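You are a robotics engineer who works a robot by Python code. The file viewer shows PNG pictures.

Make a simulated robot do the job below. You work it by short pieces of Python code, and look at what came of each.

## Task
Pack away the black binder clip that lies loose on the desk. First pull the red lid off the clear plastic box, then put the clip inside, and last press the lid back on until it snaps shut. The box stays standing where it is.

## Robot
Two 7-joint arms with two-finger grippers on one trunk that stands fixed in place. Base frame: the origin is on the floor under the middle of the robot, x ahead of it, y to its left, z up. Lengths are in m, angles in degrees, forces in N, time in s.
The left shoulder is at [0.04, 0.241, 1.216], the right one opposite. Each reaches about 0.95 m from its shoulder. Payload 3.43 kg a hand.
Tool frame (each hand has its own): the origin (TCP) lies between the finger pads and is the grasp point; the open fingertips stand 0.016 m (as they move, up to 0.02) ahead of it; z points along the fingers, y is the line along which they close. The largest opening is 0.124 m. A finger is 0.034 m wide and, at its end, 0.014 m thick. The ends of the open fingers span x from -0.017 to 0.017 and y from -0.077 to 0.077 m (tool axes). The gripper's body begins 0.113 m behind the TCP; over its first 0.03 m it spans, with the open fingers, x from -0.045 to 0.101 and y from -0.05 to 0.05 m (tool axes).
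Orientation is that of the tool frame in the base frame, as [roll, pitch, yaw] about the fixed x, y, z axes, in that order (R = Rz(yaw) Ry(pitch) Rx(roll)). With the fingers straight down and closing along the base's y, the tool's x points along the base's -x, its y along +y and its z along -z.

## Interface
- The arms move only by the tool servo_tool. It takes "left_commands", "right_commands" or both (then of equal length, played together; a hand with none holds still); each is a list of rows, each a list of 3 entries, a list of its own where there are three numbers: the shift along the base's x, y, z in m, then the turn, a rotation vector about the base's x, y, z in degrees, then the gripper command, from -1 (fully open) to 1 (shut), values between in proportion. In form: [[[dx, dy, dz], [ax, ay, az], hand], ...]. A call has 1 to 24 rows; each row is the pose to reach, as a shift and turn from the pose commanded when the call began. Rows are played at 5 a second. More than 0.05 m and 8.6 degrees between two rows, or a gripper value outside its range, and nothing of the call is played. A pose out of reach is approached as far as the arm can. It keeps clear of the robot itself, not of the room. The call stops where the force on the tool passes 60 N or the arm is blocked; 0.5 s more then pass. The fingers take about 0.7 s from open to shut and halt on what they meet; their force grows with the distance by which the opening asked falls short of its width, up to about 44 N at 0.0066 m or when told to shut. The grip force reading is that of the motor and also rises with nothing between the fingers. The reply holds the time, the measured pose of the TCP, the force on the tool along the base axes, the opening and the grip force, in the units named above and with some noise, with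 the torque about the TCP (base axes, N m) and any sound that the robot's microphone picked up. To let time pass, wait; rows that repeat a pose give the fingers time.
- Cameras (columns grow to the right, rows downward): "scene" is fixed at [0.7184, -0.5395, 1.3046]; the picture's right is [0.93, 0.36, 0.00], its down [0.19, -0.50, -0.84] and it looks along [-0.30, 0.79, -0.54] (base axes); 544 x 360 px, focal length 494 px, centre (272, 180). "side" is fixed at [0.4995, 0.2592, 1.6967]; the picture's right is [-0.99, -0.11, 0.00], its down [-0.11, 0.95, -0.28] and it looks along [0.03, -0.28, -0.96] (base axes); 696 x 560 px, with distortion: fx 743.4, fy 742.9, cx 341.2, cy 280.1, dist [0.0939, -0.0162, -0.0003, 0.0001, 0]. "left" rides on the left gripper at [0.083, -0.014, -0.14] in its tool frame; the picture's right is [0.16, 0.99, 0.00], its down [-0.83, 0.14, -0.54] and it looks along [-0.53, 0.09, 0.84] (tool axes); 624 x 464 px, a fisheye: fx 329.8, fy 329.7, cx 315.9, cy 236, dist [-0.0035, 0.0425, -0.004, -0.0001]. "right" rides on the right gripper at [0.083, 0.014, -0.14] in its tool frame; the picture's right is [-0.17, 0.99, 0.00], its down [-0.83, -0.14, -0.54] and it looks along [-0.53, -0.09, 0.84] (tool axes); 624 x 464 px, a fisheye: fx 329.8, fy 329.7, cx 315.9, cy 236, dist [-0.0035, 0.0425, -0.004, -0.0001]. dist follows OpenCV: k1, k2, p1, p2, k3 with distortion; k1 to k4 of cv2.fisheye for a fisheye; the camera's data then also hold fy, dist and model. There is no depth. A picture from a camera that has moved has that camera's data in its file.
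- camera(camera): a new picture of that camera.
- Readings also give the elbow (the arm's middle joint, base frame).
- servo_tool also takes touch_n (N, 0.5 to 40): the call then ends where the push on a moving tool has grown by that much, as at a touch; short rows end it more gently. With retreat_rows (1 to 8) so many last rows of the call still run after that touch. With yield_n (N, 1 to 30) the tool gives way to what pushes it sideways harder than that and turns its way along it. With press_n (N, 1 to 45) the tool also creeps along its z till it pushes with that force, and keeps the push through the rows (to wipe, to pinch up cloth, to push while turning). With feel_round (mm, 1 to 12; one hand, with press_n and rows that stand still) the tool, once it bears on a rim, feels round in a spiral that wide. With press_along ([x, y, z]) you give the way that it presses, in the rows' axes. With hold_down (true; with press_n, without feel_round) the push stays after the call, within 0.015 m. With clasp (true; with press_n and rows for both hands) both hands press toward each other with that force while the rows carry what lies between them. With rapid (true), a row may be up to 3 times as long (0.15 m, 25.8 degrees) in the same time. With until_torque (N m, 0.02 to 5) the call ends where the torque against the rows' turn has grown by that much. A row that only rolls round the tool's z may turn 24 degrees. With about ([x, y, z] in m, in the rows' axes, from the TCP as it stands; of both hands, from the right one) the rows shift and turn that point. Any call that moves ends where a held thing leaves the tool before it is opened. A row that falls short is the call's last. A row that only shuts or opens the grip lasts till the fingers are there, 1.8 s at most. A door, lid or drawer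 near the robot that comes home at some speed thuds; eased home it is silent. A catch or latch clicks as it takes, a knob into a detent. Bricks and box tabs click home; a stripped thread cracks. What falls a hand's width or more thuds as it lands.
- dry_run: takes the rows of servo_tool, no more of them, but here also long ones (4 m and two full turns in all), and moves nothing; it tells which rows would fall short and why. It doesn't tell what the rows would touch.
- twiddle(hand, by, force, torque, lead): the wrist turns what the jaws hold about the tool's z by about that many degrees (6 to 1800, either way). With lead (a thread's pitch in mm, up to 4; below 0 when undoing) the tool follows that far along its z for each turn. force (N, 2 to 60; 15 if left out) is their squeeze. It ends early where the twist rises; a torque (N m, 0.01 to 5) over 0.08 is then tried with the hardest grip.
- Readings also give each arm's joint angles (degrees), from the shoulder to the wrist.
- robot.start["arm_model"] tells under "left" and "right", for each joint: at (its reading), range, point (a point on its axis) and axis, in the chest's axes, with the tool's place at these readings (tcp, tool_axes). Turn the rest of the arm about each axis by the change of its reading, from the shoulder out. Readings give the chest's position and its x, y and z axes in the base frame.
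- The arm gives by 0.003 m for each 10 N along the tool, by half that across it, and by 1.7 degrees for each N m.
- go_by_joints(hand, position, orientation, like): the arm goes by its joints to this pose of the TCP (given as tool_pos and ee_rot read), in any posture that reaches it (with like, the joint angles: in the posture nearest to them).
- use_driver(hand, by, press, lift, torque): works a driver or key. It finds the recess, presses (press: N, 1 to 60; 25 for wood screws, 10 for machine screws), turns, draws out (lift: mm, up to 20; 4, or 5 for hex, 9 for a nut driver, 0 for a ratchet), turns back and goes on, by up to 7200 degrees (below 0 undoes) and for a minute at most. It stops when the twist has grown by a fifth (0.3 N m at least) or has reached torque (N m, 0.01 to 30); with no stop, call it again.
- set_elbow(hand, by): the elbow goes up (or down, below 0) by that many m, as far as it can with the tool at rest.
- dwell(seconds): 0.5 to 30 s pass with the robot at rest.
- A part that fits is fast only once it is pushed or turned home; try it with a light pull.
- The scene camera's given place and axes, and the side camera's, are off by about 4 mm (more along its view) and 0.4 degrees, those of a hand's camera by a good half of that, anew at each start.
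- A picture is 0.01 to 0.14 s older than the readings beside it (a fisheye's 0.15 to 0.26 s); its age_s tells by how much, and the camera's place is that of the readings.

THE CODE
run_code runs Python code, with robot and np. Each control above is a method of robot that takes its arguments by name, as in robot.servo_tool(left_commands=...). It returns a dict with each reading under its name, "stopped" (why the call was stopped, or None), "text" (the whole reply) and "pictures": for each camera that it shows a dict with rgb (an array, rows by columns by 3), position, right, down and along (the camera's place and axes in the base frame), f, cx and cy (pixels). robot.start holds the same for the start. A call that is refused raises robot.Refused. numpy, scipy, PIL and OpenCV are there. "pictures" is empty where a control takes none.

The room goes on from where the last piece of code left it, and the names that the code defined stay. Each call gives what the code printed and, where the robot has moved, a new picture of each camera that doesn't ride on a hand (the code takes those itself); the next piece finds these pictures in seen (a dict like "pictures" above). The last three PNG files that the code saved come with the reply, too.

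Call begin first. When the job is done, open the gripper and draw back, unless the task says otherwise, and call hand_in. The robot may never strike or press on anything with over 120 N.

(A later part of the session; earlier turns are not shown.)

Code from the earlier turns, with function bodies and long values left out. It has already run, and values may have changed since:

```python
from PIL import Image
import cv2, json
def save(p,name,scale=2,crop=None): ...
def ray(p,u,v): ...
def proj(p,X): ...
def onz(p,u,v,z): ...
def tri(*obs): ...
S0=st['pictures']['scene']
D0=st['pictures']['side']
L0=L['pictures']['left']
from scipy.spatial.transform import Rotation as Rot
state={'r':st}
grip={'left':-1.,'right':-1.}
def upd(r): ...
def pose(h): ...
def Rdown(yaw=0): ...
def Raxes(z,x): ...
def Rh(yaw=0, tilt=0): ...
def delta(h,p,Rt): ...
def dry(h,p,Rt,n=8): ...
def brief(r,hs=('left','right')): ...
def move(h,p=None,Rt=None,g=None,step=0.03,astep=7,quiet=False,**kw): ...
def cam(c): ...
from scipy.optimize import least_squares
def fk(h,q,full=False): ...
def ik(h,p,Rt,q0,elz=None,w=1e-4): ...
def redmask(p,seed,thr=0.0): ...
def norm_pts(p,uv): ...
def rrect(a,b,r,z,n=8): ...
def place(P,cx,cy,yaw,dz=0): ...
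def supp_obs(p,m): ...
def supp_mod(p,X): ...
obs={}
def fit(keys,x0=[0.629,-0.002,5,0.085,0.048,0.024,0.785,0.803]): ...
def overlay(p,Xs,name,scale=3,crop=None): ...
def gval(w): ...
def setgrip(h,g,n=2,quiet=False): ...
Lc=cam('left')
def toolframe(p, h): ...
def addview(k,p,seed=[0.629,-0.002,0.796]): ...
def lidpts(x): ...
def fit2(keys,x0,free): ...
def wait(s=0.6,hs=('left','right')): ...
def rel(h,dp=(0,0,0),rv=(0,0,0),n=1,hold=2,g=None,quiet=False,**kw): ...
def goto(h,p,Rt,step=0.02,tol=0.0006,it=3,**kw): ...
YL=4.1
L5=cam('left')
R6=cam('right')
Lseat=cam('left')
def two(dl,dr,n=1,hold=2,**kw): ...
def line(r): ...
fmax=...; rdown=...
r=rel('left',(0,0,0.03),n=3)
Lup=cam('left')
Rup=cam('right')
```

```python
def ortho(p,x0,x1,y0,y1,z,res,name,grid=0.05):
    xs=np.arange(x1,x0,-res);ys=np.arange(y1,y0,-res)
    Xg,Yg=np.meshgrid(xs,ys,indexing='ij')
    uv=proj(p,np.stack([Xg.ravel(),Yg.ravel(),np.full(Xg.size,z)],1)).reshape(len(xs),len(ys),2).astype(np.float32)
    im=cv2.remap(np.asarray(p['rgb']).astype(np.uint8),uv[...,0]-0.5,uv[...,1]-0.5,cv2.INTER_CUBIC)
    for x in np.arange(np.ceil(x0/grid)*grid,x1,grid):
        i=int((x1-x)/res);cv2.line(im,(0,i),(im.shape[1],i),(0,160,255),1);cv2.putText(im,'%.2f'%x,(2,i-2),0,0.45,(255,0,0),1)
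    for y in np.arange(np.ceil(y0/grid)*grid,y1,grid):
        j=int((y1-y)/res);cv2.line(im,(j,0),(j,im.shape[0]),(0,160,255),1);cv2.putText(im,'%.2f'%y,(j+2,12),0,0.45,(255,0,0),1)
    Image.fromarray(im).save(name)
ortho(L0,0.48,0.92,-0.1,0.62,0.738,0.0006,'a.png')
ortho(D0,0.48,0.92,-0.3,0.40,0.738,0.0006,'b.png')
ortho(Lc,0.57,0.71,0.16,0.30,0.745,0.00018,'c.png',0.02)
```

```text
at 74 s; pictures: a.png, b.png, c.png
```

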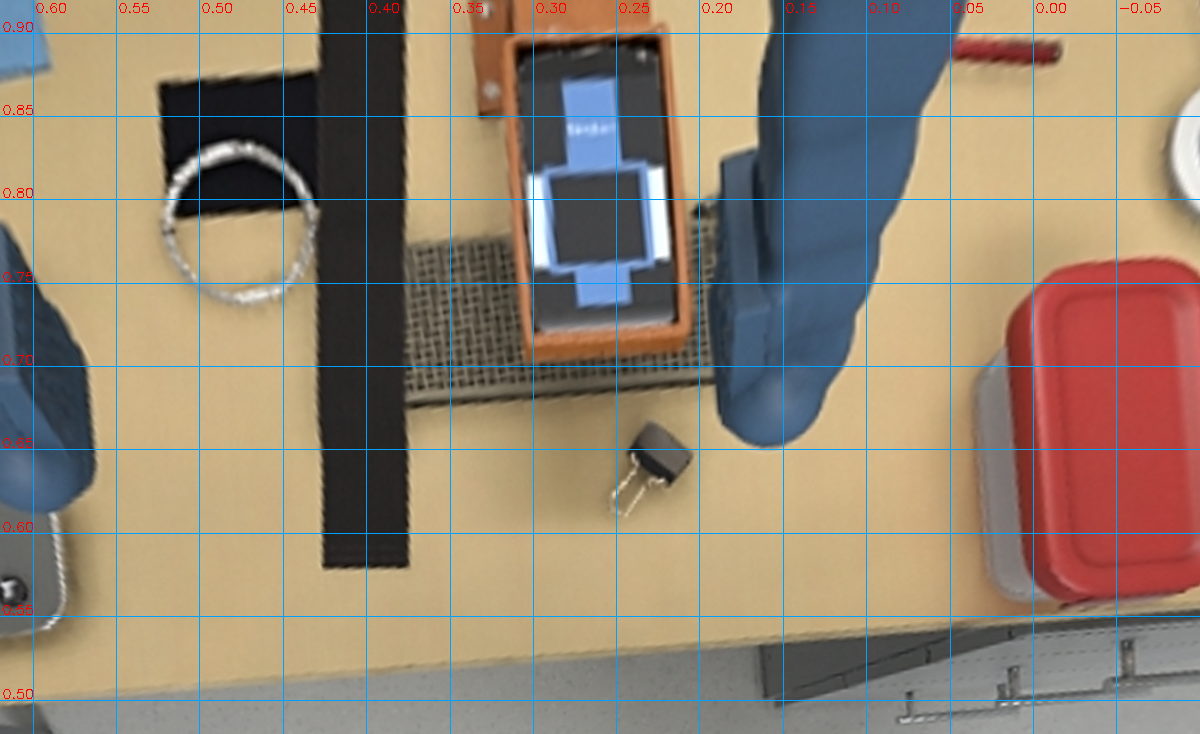

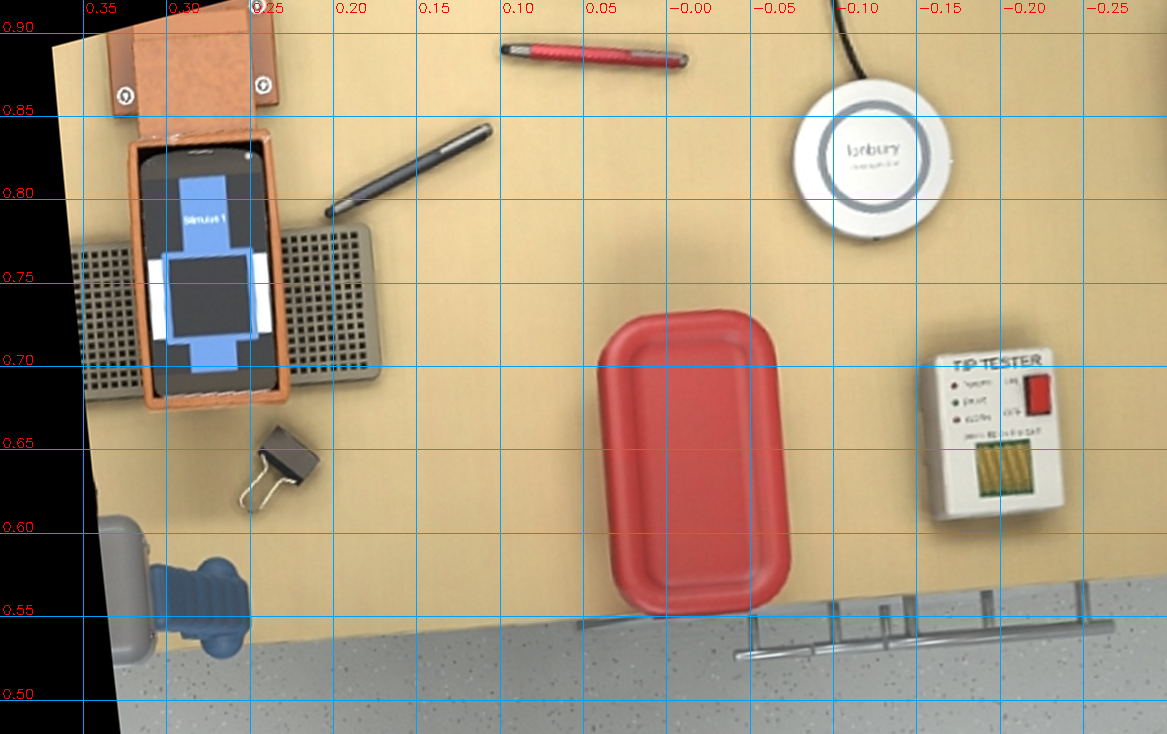

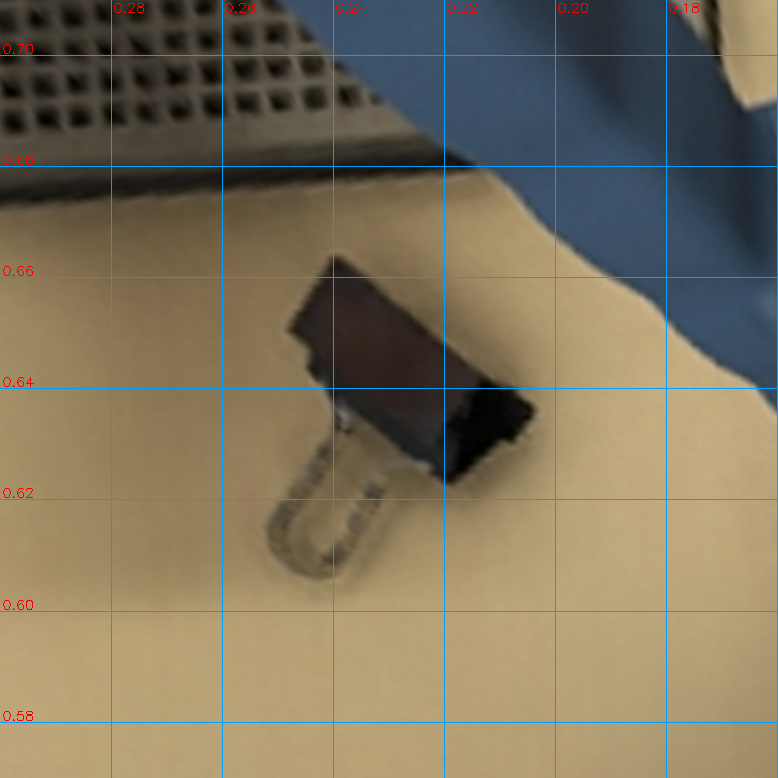

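```python
print('stand near-right top',tri((S0,260+545/4,150+122/4),(D0,201,453),(L0,309/1.5,315/1.5)))
print('stand near-left top',tri((S0,260+560/4,150+41/4),(D0,196,528),(L0,403/1.5,322/1.5)))
print('scale corner',onz(L0,707/1.5,255/1.5,0.75),onz(L0,683/1.5,300/1.5,0.745))
save(L0,'a.png',7,(190,140,290,250));save(D0,'b.png',7,(150,430,270,545))
dry('left',[0.62,0.485,0.93],Rdown(4),12)
```

```text
stand near-right top (array([0.6603, 0.2291, 0.8329]), [0.0028, 0.0014, 0.0017])
stand near-left top (array([0.6528, 0.3078, 0.8289]), [0.0005, 0.0014, 0.0011])
scale corner [0.5443 0.5788 0.75  ] [0.5994 0.5786 0.745 ]
every row is in reach
at 74 s; pictures: scene, side, a.png, b.png
```

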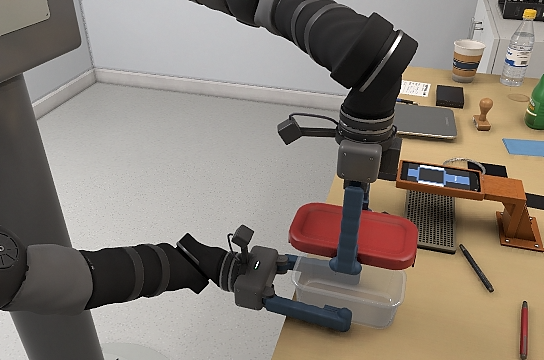

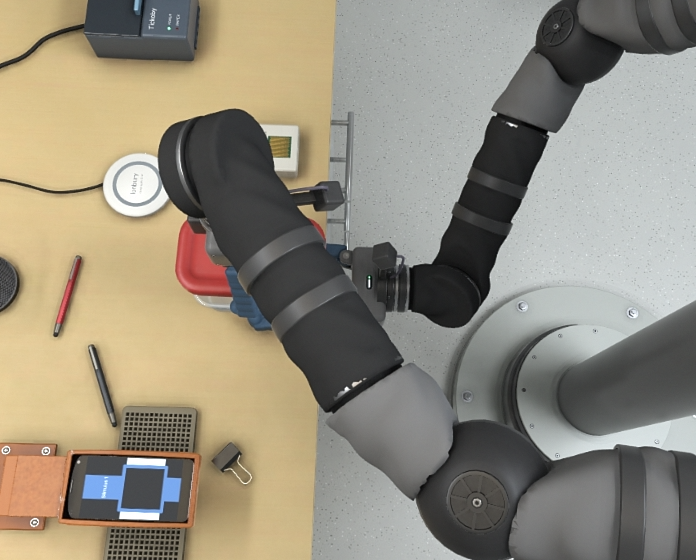

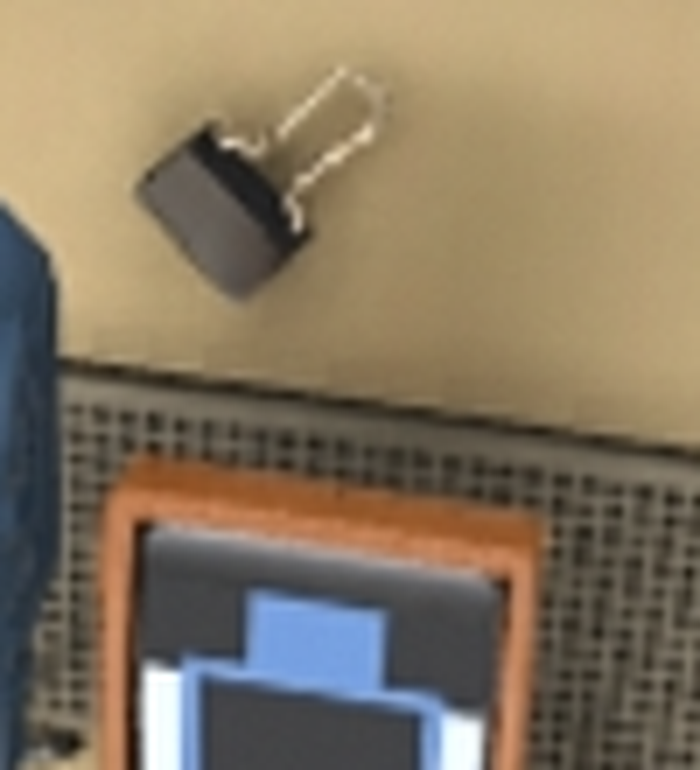

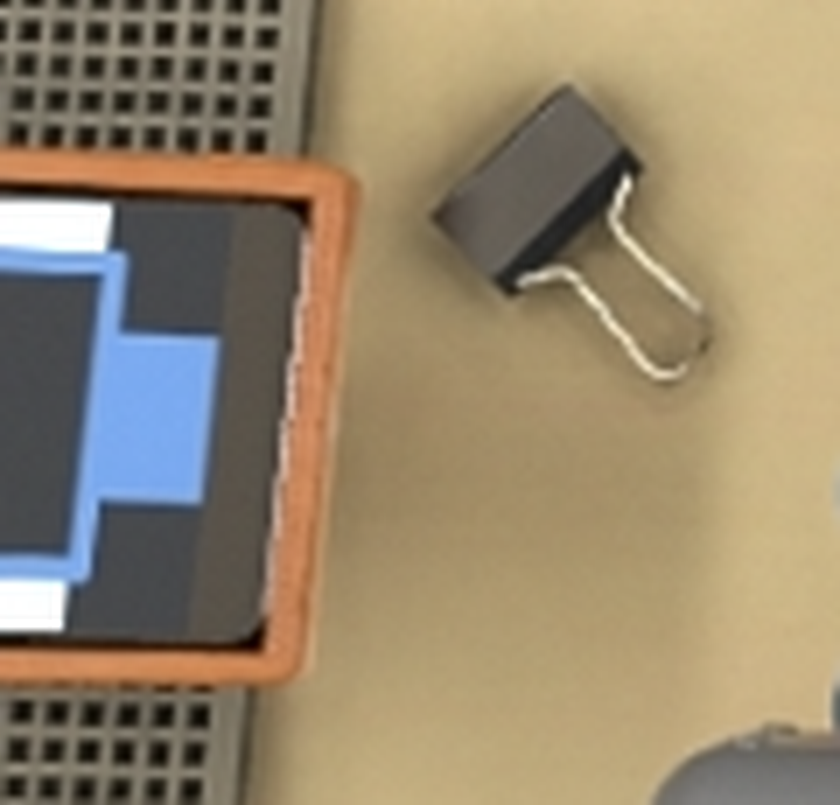

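```python
RL=Rdown(4.0)
move('left',[0.625,0.01,0.92],RL,step=0.02,quiet=True)
move('left',[0.615,0.49,0.92],RL,step=0.03,quiet=True)
goto('left',[0.618,0.49,0.83],RL,it=1)
La=cam('left');save(La,'l.png',1.5)
save(cam('scene'),'s.png',5,(330,40,544,220))
```

```text
t 81.7 stopped: None
  left [0.618, 0.4905, 0.8299] [-179.8, -0.2, -175.9] F [-0.7, -0.2, 0.2] M [-0.02, 0.01, 0.0] w 0.1012 gf 42.2
  | left joints allow a turn about the tool's z of: [210.0, -130.0]
at 82 s; pictures: scene, side, l.png, s.png
```

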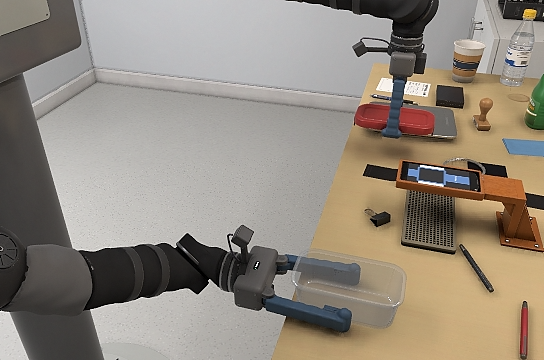

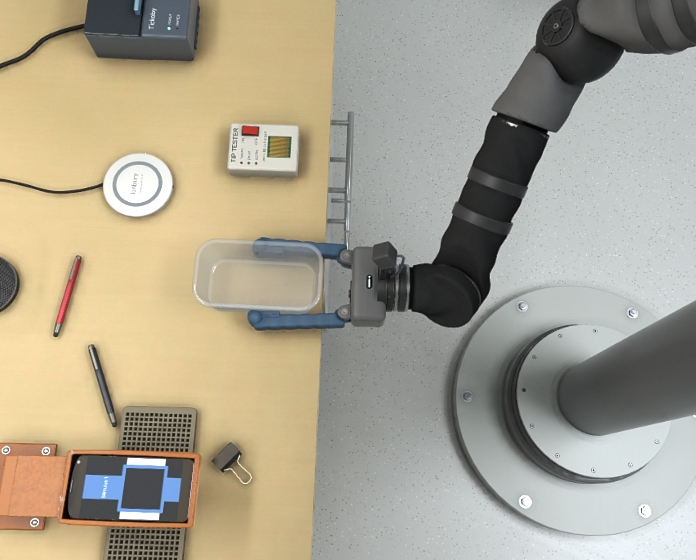

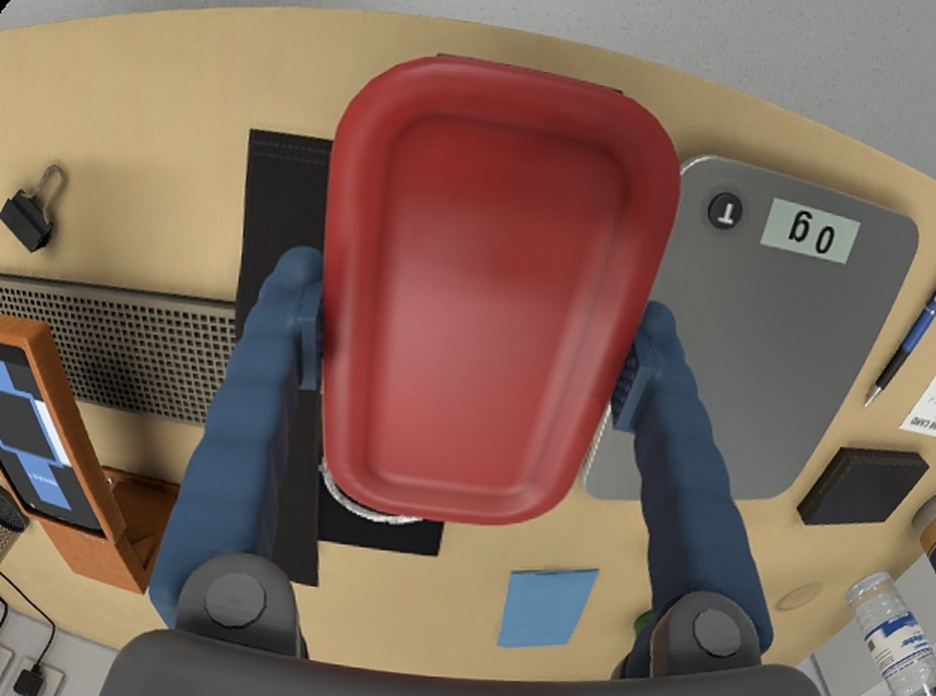

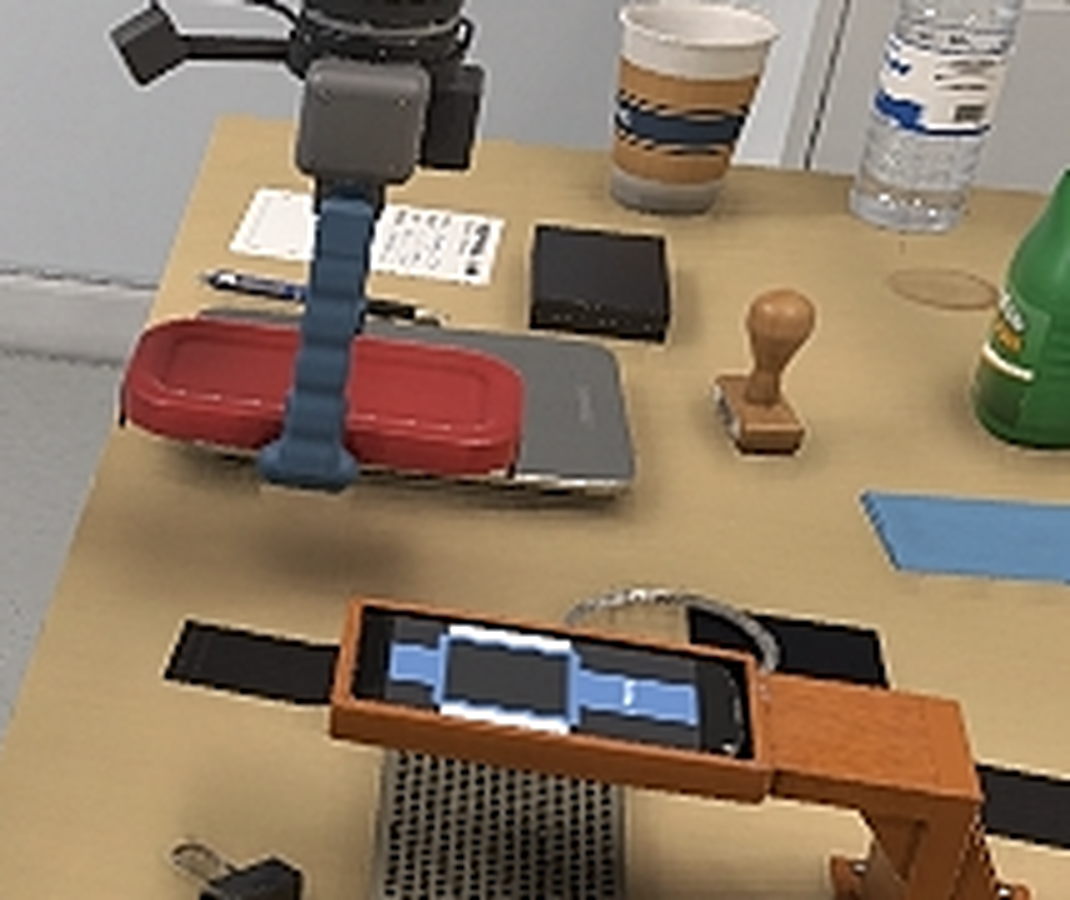

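```python
print('T button',tri((La,725/1.5,211/1.5),(L0,720/1.5,277/1.5)))
for uv in ((683,168),(607,405),(586,470)): print('scale edge',onz(La,uv[0]/1.5,uv[1]/1.5,0.752),onz(La,uv[0]/1.5,uv[1]/1.5,0.738))
print('strap',onz(La,251/1.5,129/1.5,0.738),onz(La,319/1.5,585/1.5,0.738))
print('desk edge',onz(La,540/1.5,42/1.5,0.738))
print('ring near',onz(L0,531/1.5,382/1.5,0.738),onz(L0,531/1.5,382/1.5,0.75), onz(S0,330+568/5,40+615/5,0.742))
```

```text
T button (array([0.5606, 0.6025, 0.7529]), [0.0001, 0.0001])
scale edge [0.5485 0.5734 0.752 ] [0.5494 0.5799 0.738 ]
scale edge [0.6851 0.5863 0.752 ] [0.6948 0.5937 0.738 ]
scale edge [0.7378 0.5941 0.752 ] [0.7508 0.602  0.738 ]
strap [0.5791 0.372  0.738 ] [0.9583 0.4266 0.738 ]
desk edge [0.514 0.496 0.738]
ring near [0.7429 0.4572 0.738 ] [0.7349 0.4533 0.75  ] [0.733  0.4862 0.742 ]
at 82 s; pictures: none, as the robot has not moved
```

```python
goto('left',[0.616,0.49,0.775],RL,step=0.012,it=1,touch_n=4)
r=rel('left',(0,0,-0.022),n=20,hold=1,touch_n=2.5)
r=wait(0.6,('left',))
Lb=cam('left');save(Lb,'l.png',1.5)
save(cam('scene'),'s.png',8,(340,90,470,190))
```

```text
t 85.7 stopped: None
  left [0.6159, 0.4897, 0.7762] [-179.8, -0.2, -175.9] F [-0.2, -0.2, -0.3] M [-0.01, 0.0, -0.02] w 0.1012 gf 42.0
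  | left joints allow a turn about the tool's z of: [200.0, -130.0]
t 89.9 stopped: stopped in row 18 (left hand): the force on the tool changed by as much as was asked; the commanded pose now lies on the row's line, as far along as the tool got
  left [0.6168, 0.4906, 0.7586] [-179.9, -0.2, -175.9] F [0.5, 0.3, 1.2] M [0.09, 0.01, 0.01] w 0.1012 gf 42.4
  | left joints allow a turn about the tool's z of: [200.0, -140.0]
  | stopped in row 18 (left hand): the force on the tool changed by as much as was asked; the commanded pose now lies on the row's line, as far along as the tool got
t 90.5 stopped: None
  left [0.6168, 0.4906, 0.7586] [-179.9, -0.2, -175.9] F [-0.1, -0.3, 1.1] M [0.03, -0.01, 0.03] w 0.1012 gf 42.2
at 90 s; pictures: scene, side, l.png, s.png
```

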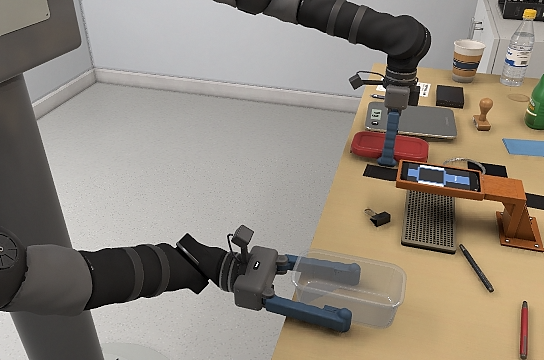

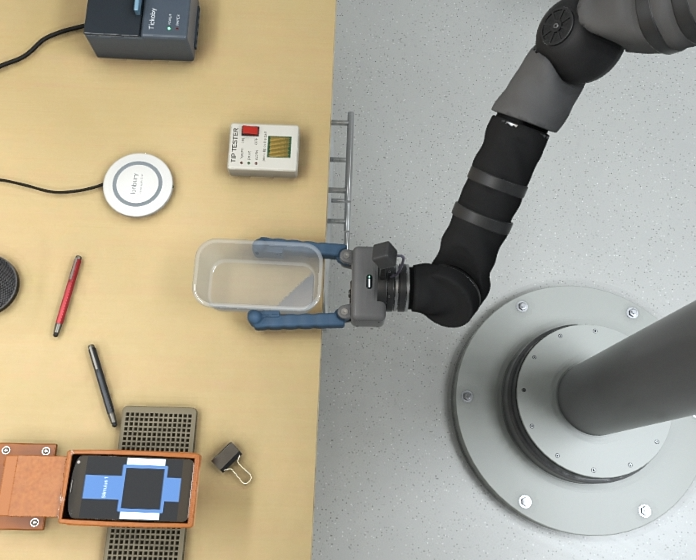

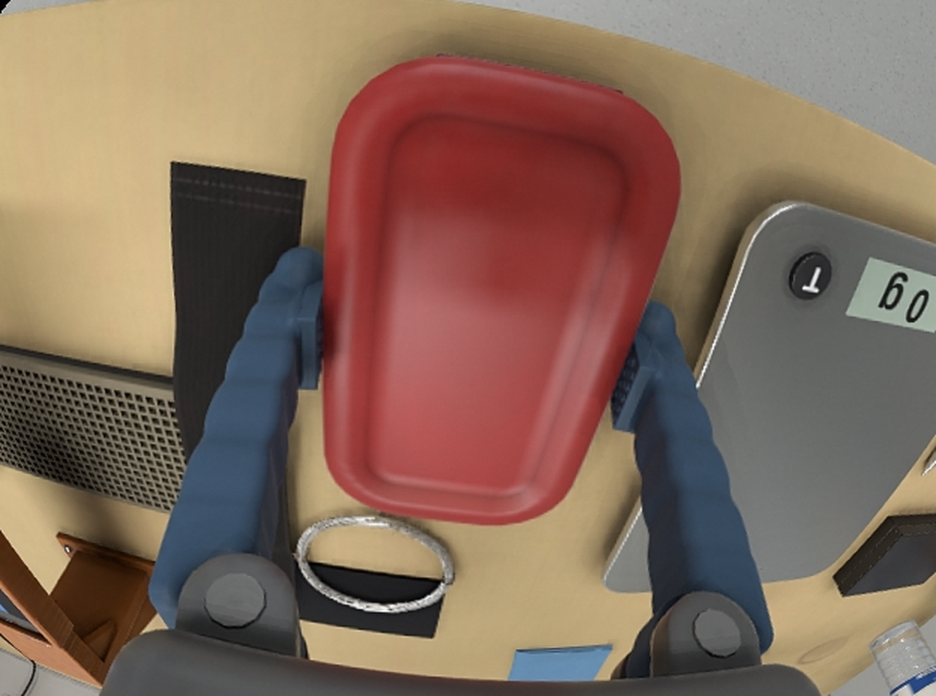

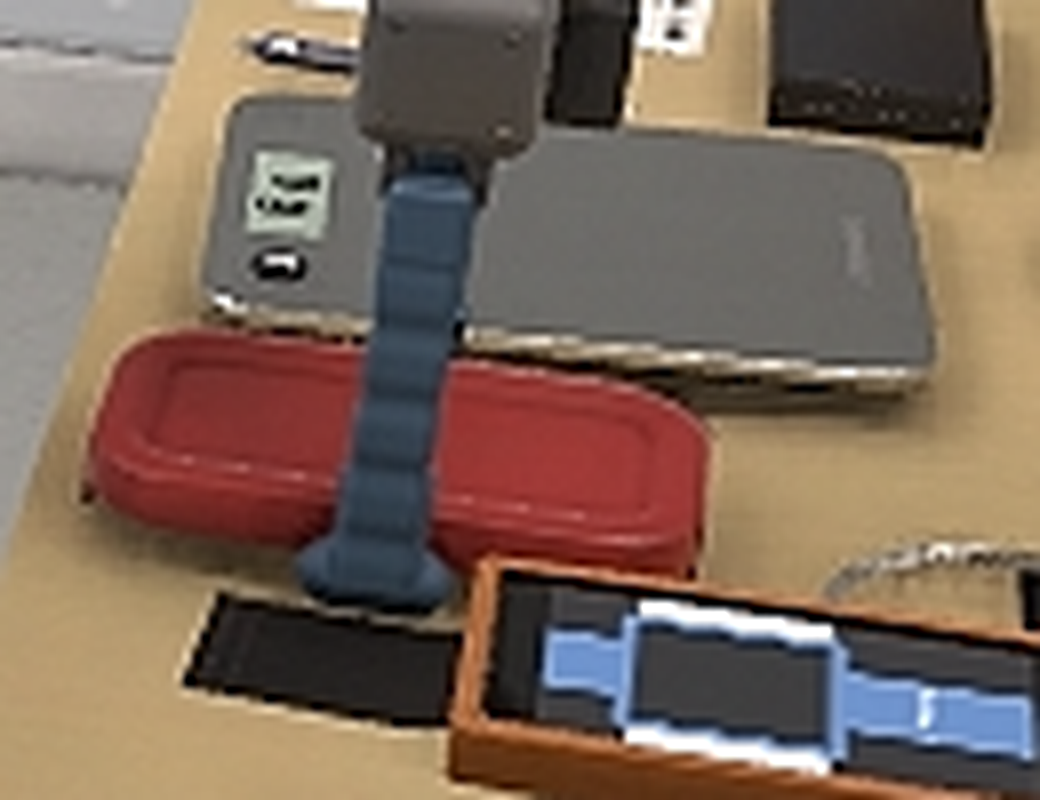

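```python
PARK=pose('left')
r=setgrip('left',gval(0.099),2);r=setgrip('left',gval(0.105),2);r=setgrip('left',gval(0.111),2)
print(r['text'])
Lc2=cam('left');save(Lc2,'l.png',1.5)
save(cam('scene'),'s.png',8,(340,90,470,190))
def lid_in_tool(p,h='left',x0=None):
    t,Rt=toolframe(p,h);k='tmp';addview(k,p,t+[0,0,0.005])
    yaw=np.degrees(np.arctan2(-Rt[1,0],-Rt[0,0]))
    def f(y):
        P=lidpts([0,0,0,0.0853,0.0495,0.0264,-0.0095,0.010])
        X=Rot.from_euler('xyz',y[3:],degrees=True).apply(P)+y[:3]
        X=(X*[-1,1,-1])@Rt.T+t
        s,z=supp_mod(p,X);return (s-obs[k])*z
    s=least_squares(f,np.zeros(6),x_scale=[1,1,1,500,500,500],loss='soft_l1',f_scale=0.001)
    print('lid rel. tool (ahead,left,up mm; rpy)',np.round(s.x[:3]*1000,1),np.round(s.x[3:],2),'rms',round(np.std(s.fun)*1000,2));return s.x
for p in (Lseat,Lup,La,Lb,Lc2): lid_in_tool(p)
```

```text
t 91.4 stopped: None
  left [0.6168, 0.4906, 0.7586] [-179.9, -0.2, -175.9] F [0.6, 0.1, 0.2] M [0.02, 0.0, 0.01] w 0.0998 gf 2.1
  | left joints allow a turn about the tool's z of: [200.0, -140.0]
t 92.2 stopped: None
  left [0.6168, 0.4905, 0.7586] [-179.9, -0.2, -175.9] F [1.3, 0.2, -0.4] M [0.02, 0.02, 0.02] w 0.1051 gf 0.2
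  | left joints allow a turn about the tool's z of: [200.0, -140.0]
t 93.2 stopped: None
  left [0.6168, 0.4906, 0.7586] [-179.9, -0.2, -175.9] F [-0.2, 0.3, 0.3] M [0.04, -0.01, 0.02] w 0.1112 gf 0.0
  | left joints allow a turn about the tool's z of: [200.0, -140.0]
clock: 93.2
left_tool_pos: [0.6168, 0.4906, 0.7586]
left_ee_rot: [-179.9, -0.2, -175.9]
left_force: [-0.2, 0.3, 0.3]
left_mean force: [0.05, -0.25, 0.13]
left_moment: [0.04, -0.01, 0.02]
left_gripper_width: 0.1112
left_grip_force: 0.0
left_joint angles: [59.2, 43.2, -63.9, 48.3, 99.2, -94.0, 34.3]
left_elbow: [0.2935, 0.471, 1.0824]
right_tool_pos: [0.6276, 0.002, 0.7585]
right_ee_rot: [158.6, -89.7, 25.9]
right_force: [0.2, 0.5, -0.2]
right_mean force: [-0.17, -0.08, 0.21]
right_moment: [-0.03, -0.04, -0.04]
right_gripper_width: 0.0785
right_grip_force: 40.3
right_joint angles: [42.5, 10.7, -99.8, 68.6, -27.9, -85.4, -33.9]
right_elbow: [0.283, -0.2779, 0.9425]
left joints allow a turn about the tool's z of: [200.0, -140.0]
chest position: [-0.0005, -0.0007, 1.2161]
chest axes: [[1.0, 0.0, 0.0], [0.0, 1.0, 0.0], [0.0, 0.0, 1.0]]
lid rel. tool (ahead,left,up mm; rpy) [-1.6  1.2  0.1] [-0.97 -0.13  0.11] rms 0.49
lid rel. tool (ahead,left,up mm; rpy) [-1.5  1.  -0.4] [ 0.1  -0.73 -0.24] rms 0.52
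lid rel. tool (ahead,left,up mm; rpy) [-1.3  1.2  0.5] [-1.98 -0.31 -0.18] rms 0.45
lid rel. tool (ahead,left,up mm; rpy) [-1.5  1.2 -0.4] [-0.65 -0.46 -0.16] rms 0.42
lid rel. tool (ahead,left,up mm; rpy) [-1.3  1.  -5.3] [-0.49  3.1  -0.1 ] rms 0.32
at 93 s; pictures: scene, side, l.png, s.png
```

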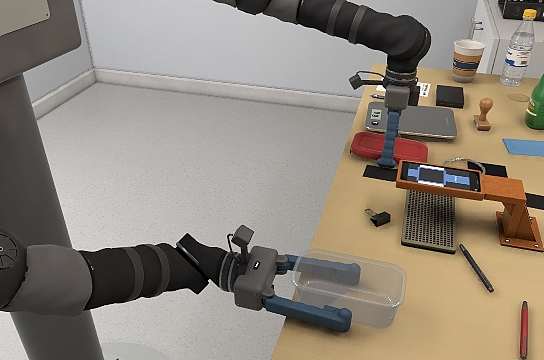

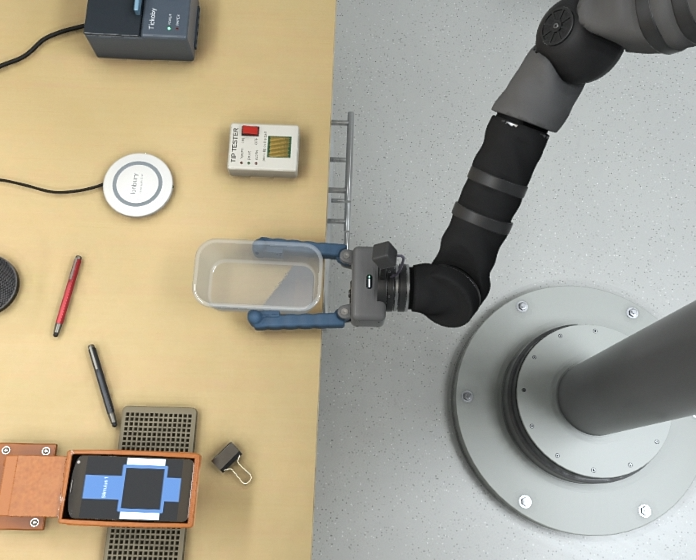

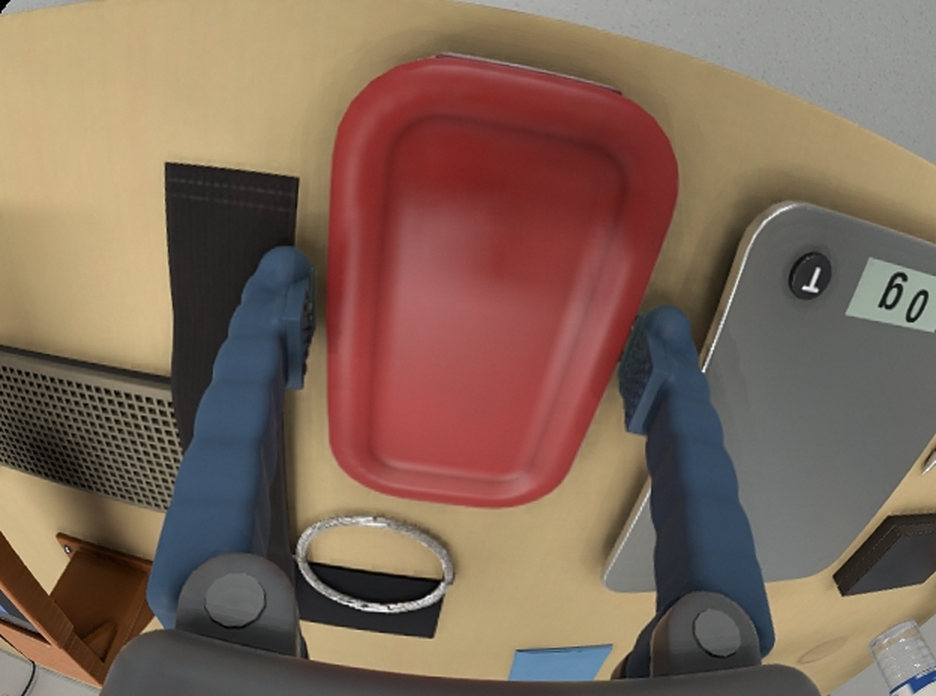

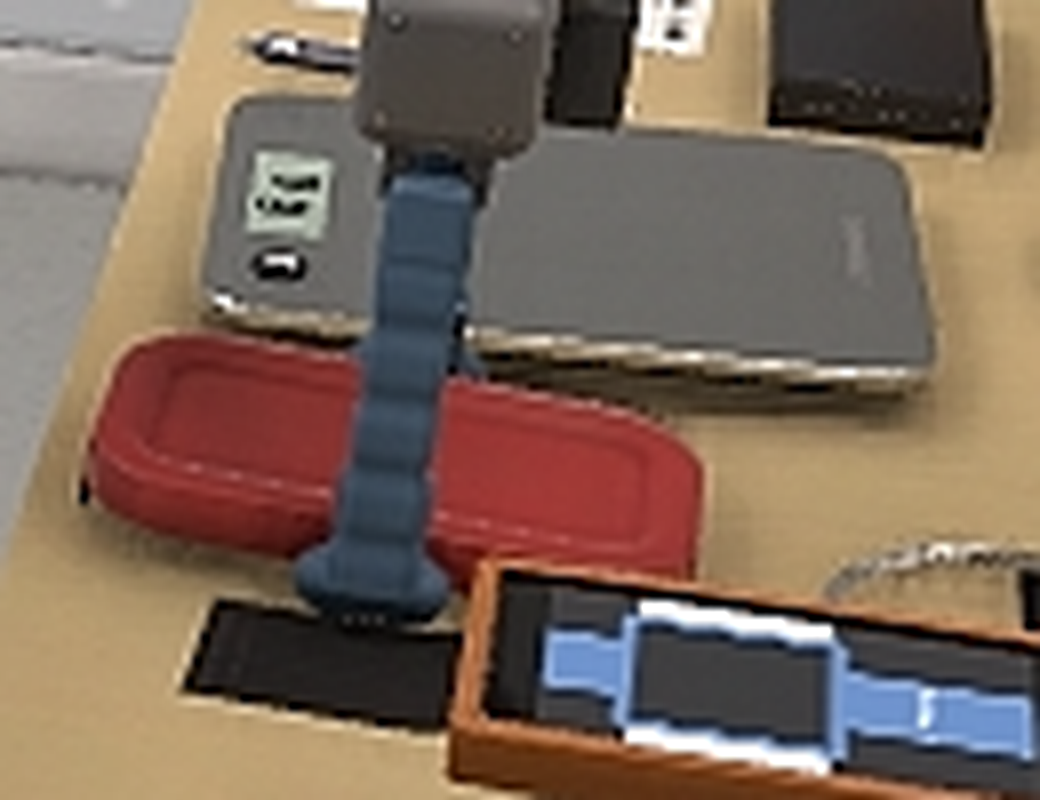

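```python
rel('left',(0,0,0.012),n=3,hold=1,quiet=True)
rel('left',(0,0,0.06),n=4,hold=3)
Ld=cam('left');save(Ld,'l.png',1.5)
goto('left',[0.66,0.50,0.86],Rot.from_euler('y',20,degrees=True)*RL,it=0)
Le=cam('left');save(Le,'l2.png',2)
save(cam('scene'),'s.png',10,(340,115,450,180))
```

```text
t 95.7 stopped: None
  left [0.6168, 0.49, 0.8294] [-179.9, -0.2, -175.9] F [-1.0, -0.3, 1.1] M [-0.02, -0.04, 0.0] w 0.1112 gf 0.0
  | left joints allow a turn about the tool's z of: [210.0, -130.0]
t 96.8 stopped: None
  left [0.639, 0.4951, 0.8457] [179.5, -10.1, -175.8] F [-1.0, 0.4, 0.1] M [0.01, -0.01, 0.0] w 0.1112 gf 0.1
  | left hand out of reach, approached as far as the arm can: row 2 (row 2: the arm is stretched; short by 0.009 m and 3.0 degrees)
  | left joints allow a turn about the tool's z of: [200.0, -150.0]
at 97 s; pictures: scene, side, l.png, l2.png, s.png
```

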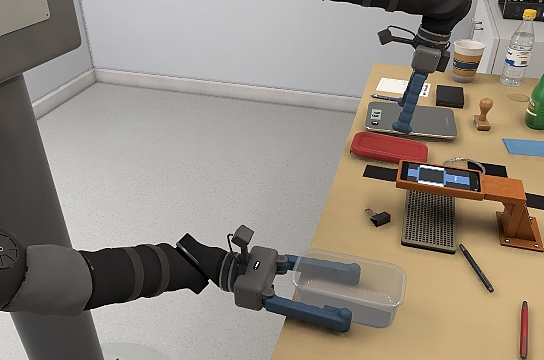

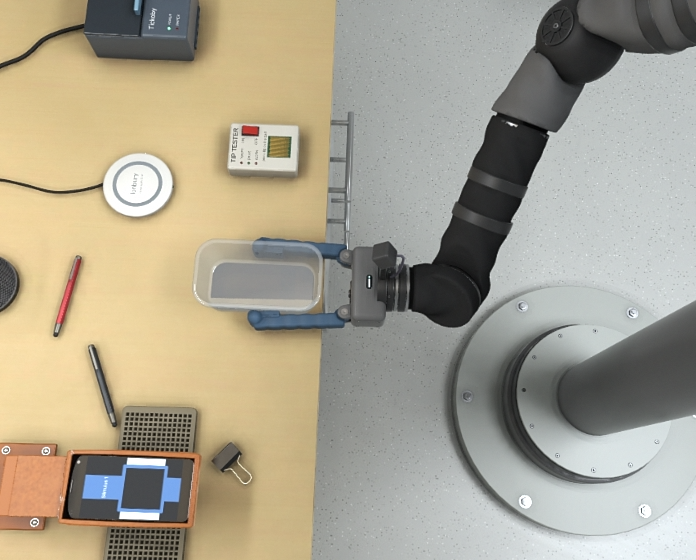

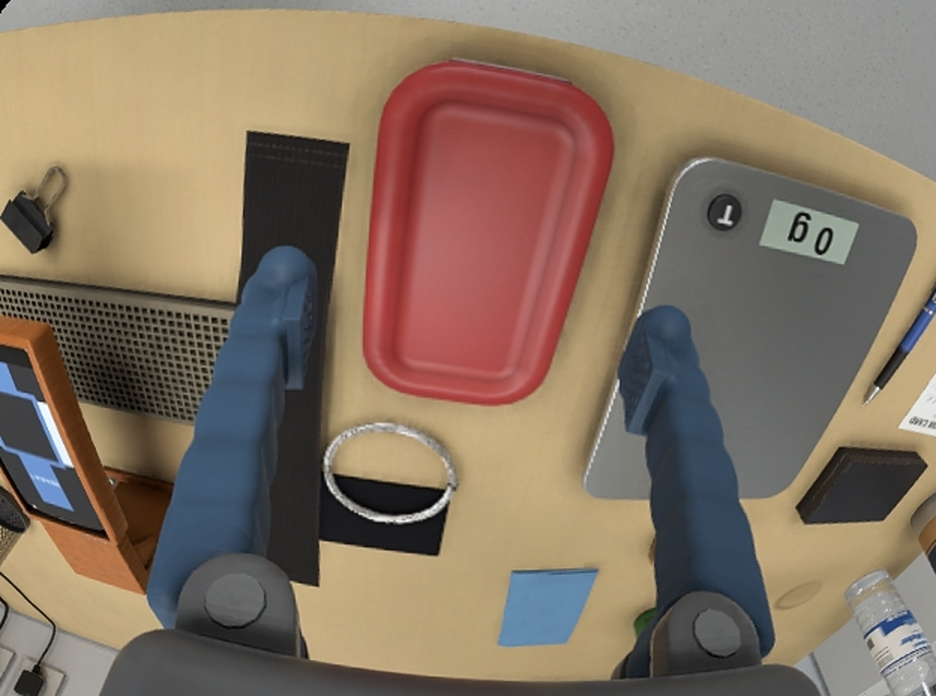

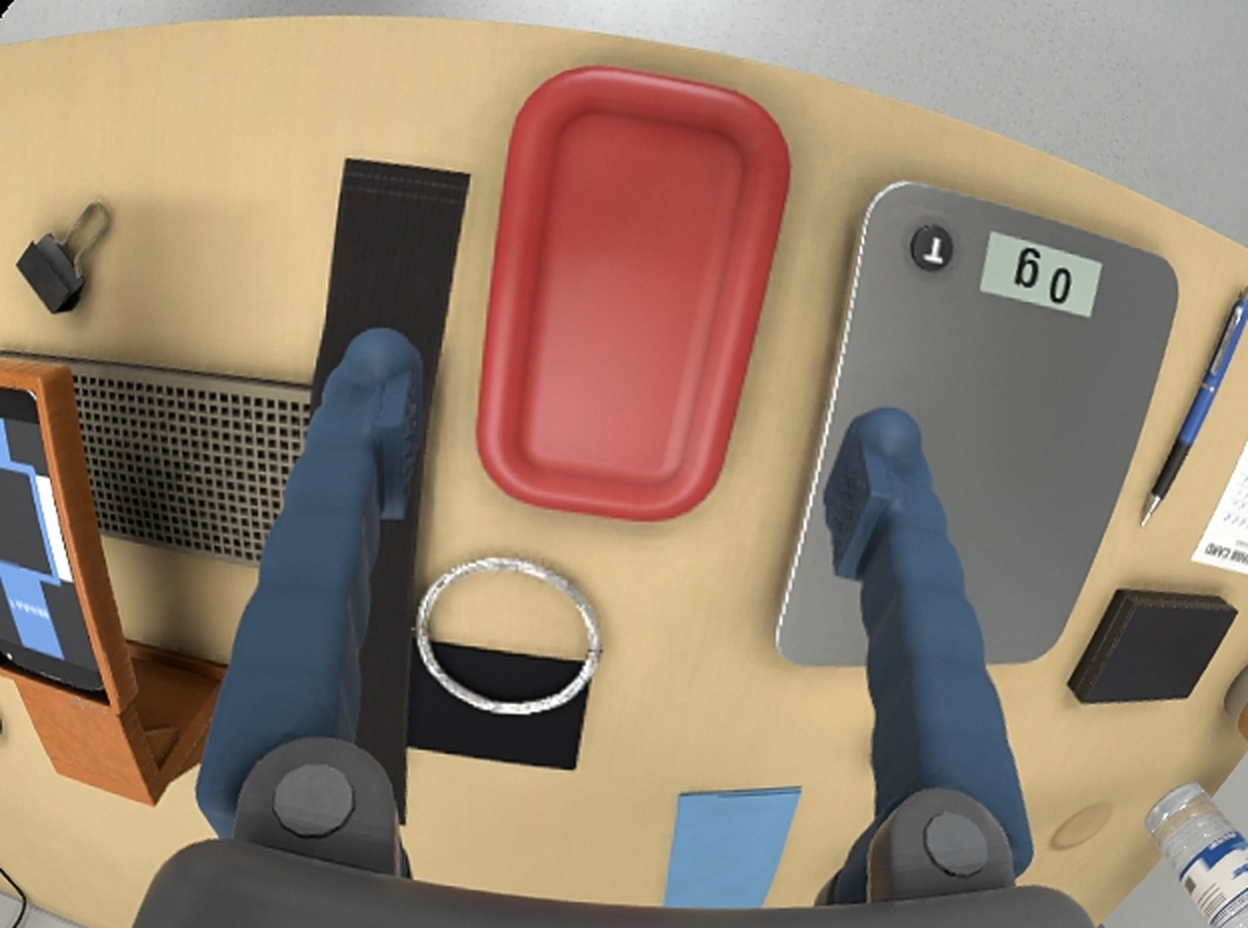

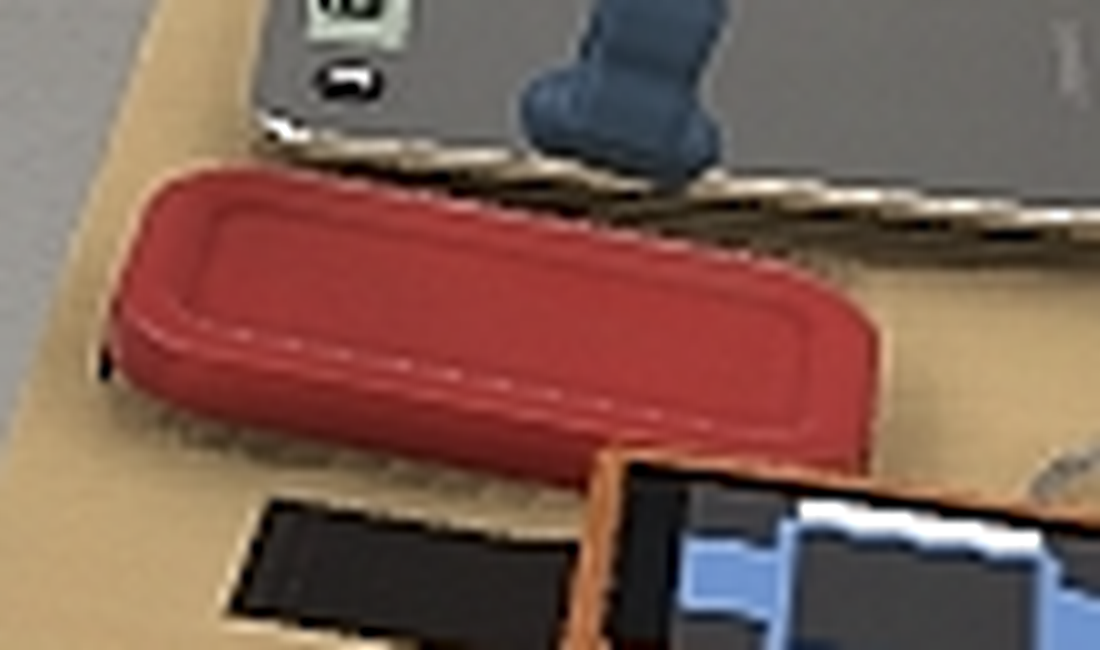

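```python
def Rlean(yaw,t,side=0): # fingers down, top of the tool leaning toward the camera's side (the robot at yaw 0)
    return Rot.from_euler('z',yaw,degrees=True)*Rot.from_euler('y',-t,degrees=True)*Rot.from_euler('x',side,degrees=True)*Rdown(0)
print(Rlean(-38,30).as_matrix())
goto('left',[0.58,0.42,0.90],RL,it=0)
grip['left']=gval(0.07)
goto('left',[0.57,0.27,0.88],Rlean(-15,20),it=0)
La1=cam('left');save(La1,'l.png',1.5)
r=dry('left',[0.643,0.226,0.76],Rlean(-38,40),8)
goto('left',[0.585,0.265,0.80],Rlean(-38,40),it=1)
La2=cam('left');save(La2,'l2.png',2)
```

```text
[[-0.6824  0.6157  0.394 ]
 [ 0.5332  0.788  -0.3078]
 [-0.5     0.     -0.866 ]]
t 98.8 stopped: None
  left [0.5782, 0.4198, 0.8972] [179.7, 0.1, -176.3] F [0.7, -0.7, -0.2] M [-0.01, 0.0, 0.0] w 0.1112 gf 0.0
  | left joints allow a turn about the tool's z of: [250.0, -110.0]
t 101.1 stopped: None
  left [0.571, 0.2694, 0.8825] [-179.8, 20.1, 165.2] F [0.1, 0.1, -0.3] M [-0.02, 0.0, 0.0] w 0.0697 gf 0.1
  | left joints allow a turn about the tool's z of: [230.0, -110.0]
every row is in reach
t 103.7 stopped: None
  left [0.5832, 0.2641, 0.8004] [179.9, 39.9, 142.1] F [-0.6, 0.9, -0.5] M [0.02, -0.02, 0.02] w 0.0697 gf 0.0
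  | left joints allow a turn about the tool's z of: [190.0, -170.0]
at 104 s; pictures: scene, side, l.png, l2.png
```

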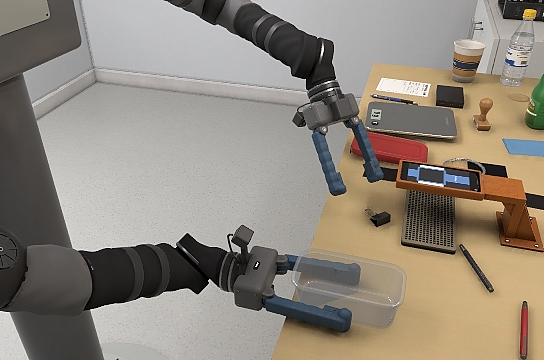

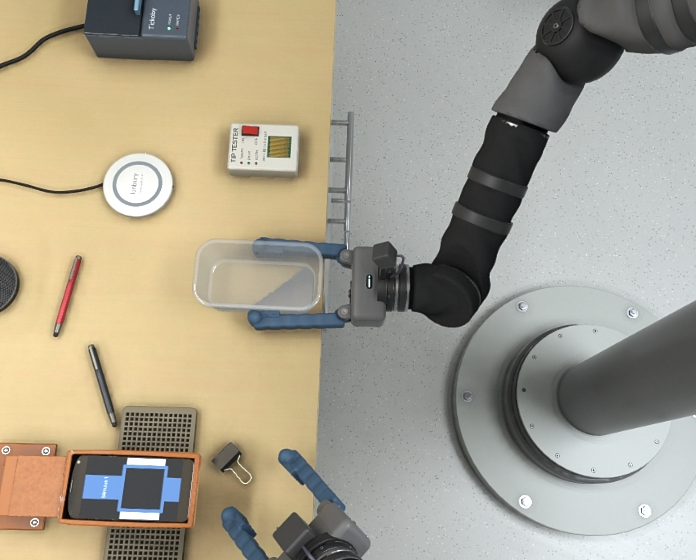

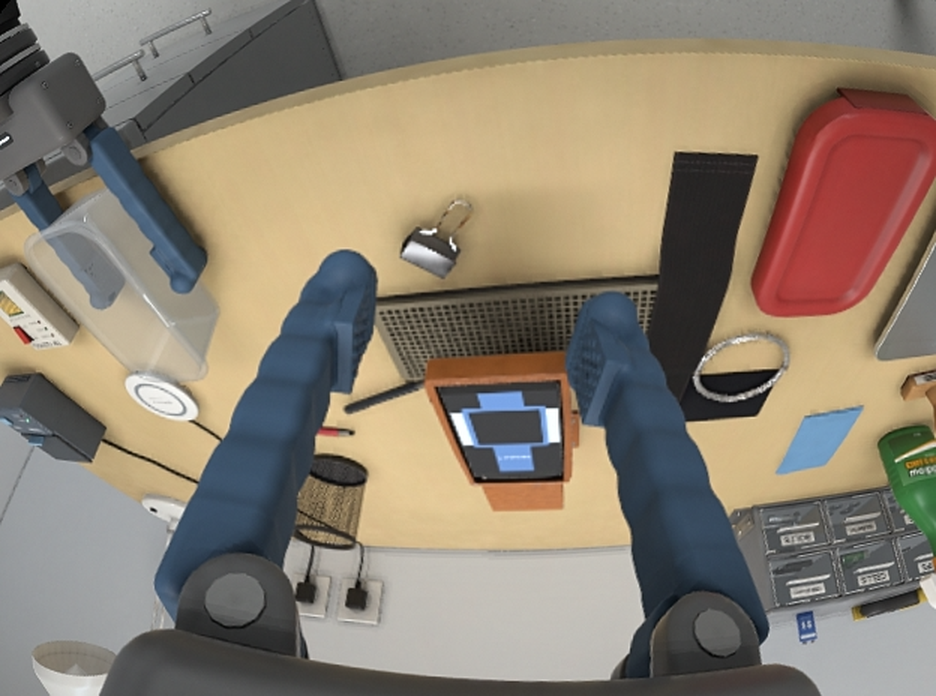

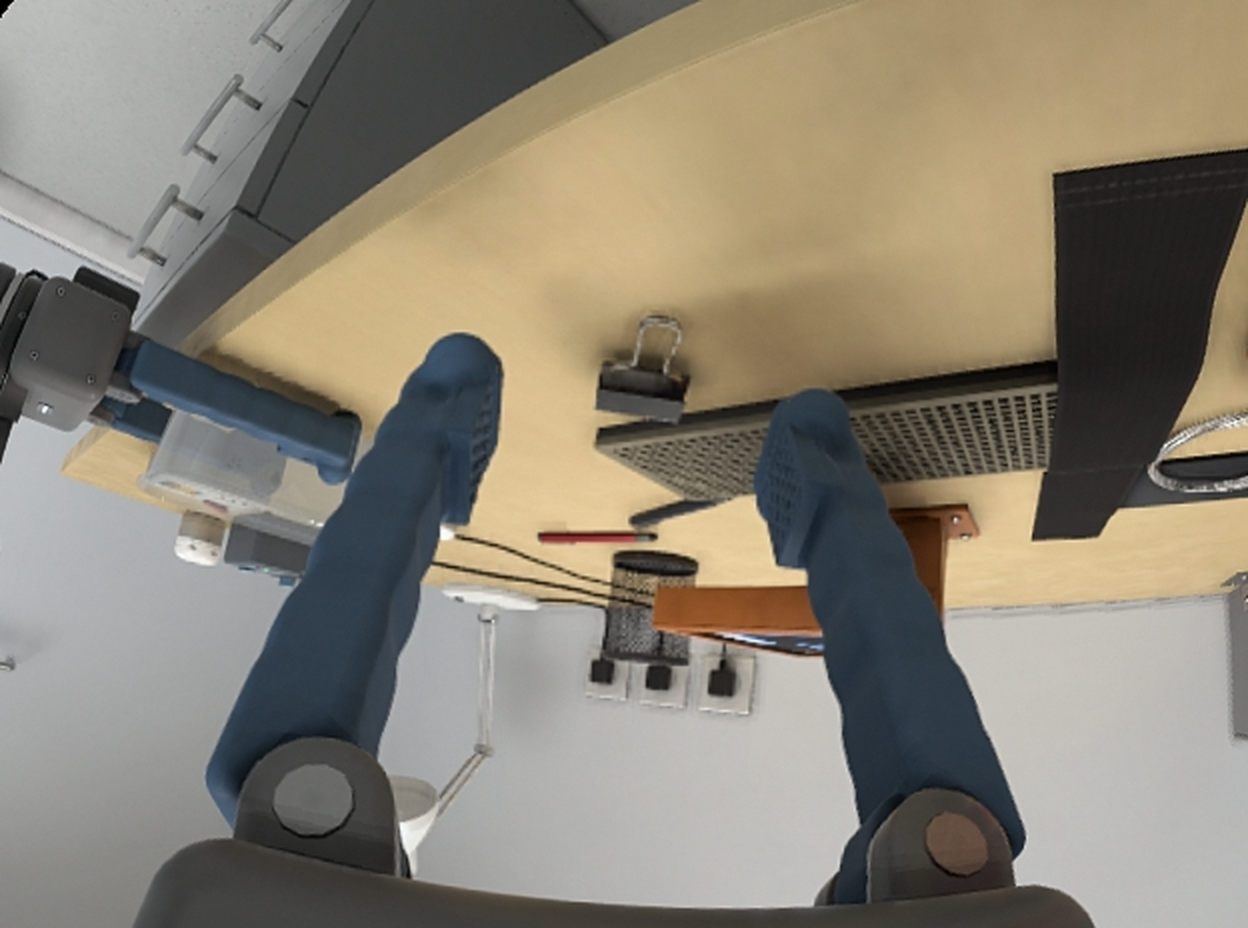

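```python
save(La1,'a.png',12,(255,120,325,195))
save(La2,'b.png',12,(285,148,360,223))
save(Lc,'c.png',10,(420,195,510,285))
print('stand low corner',tri((La2,657/2,588/2),(La1,428/1.5,359/1.5)),'top',tri((La2,654/2,626/2),(La1,427/1.5,384/1.5)))
```

```text
stand low corner (array([0.6612, 0.2311, 0.8202]), [0.0008, 0.0008]) top (array([0.6643, 0.2307, 0.8343]), [0.0003, 0.0003])
at 104 s; pictures: a.png, b.png, c.png
```

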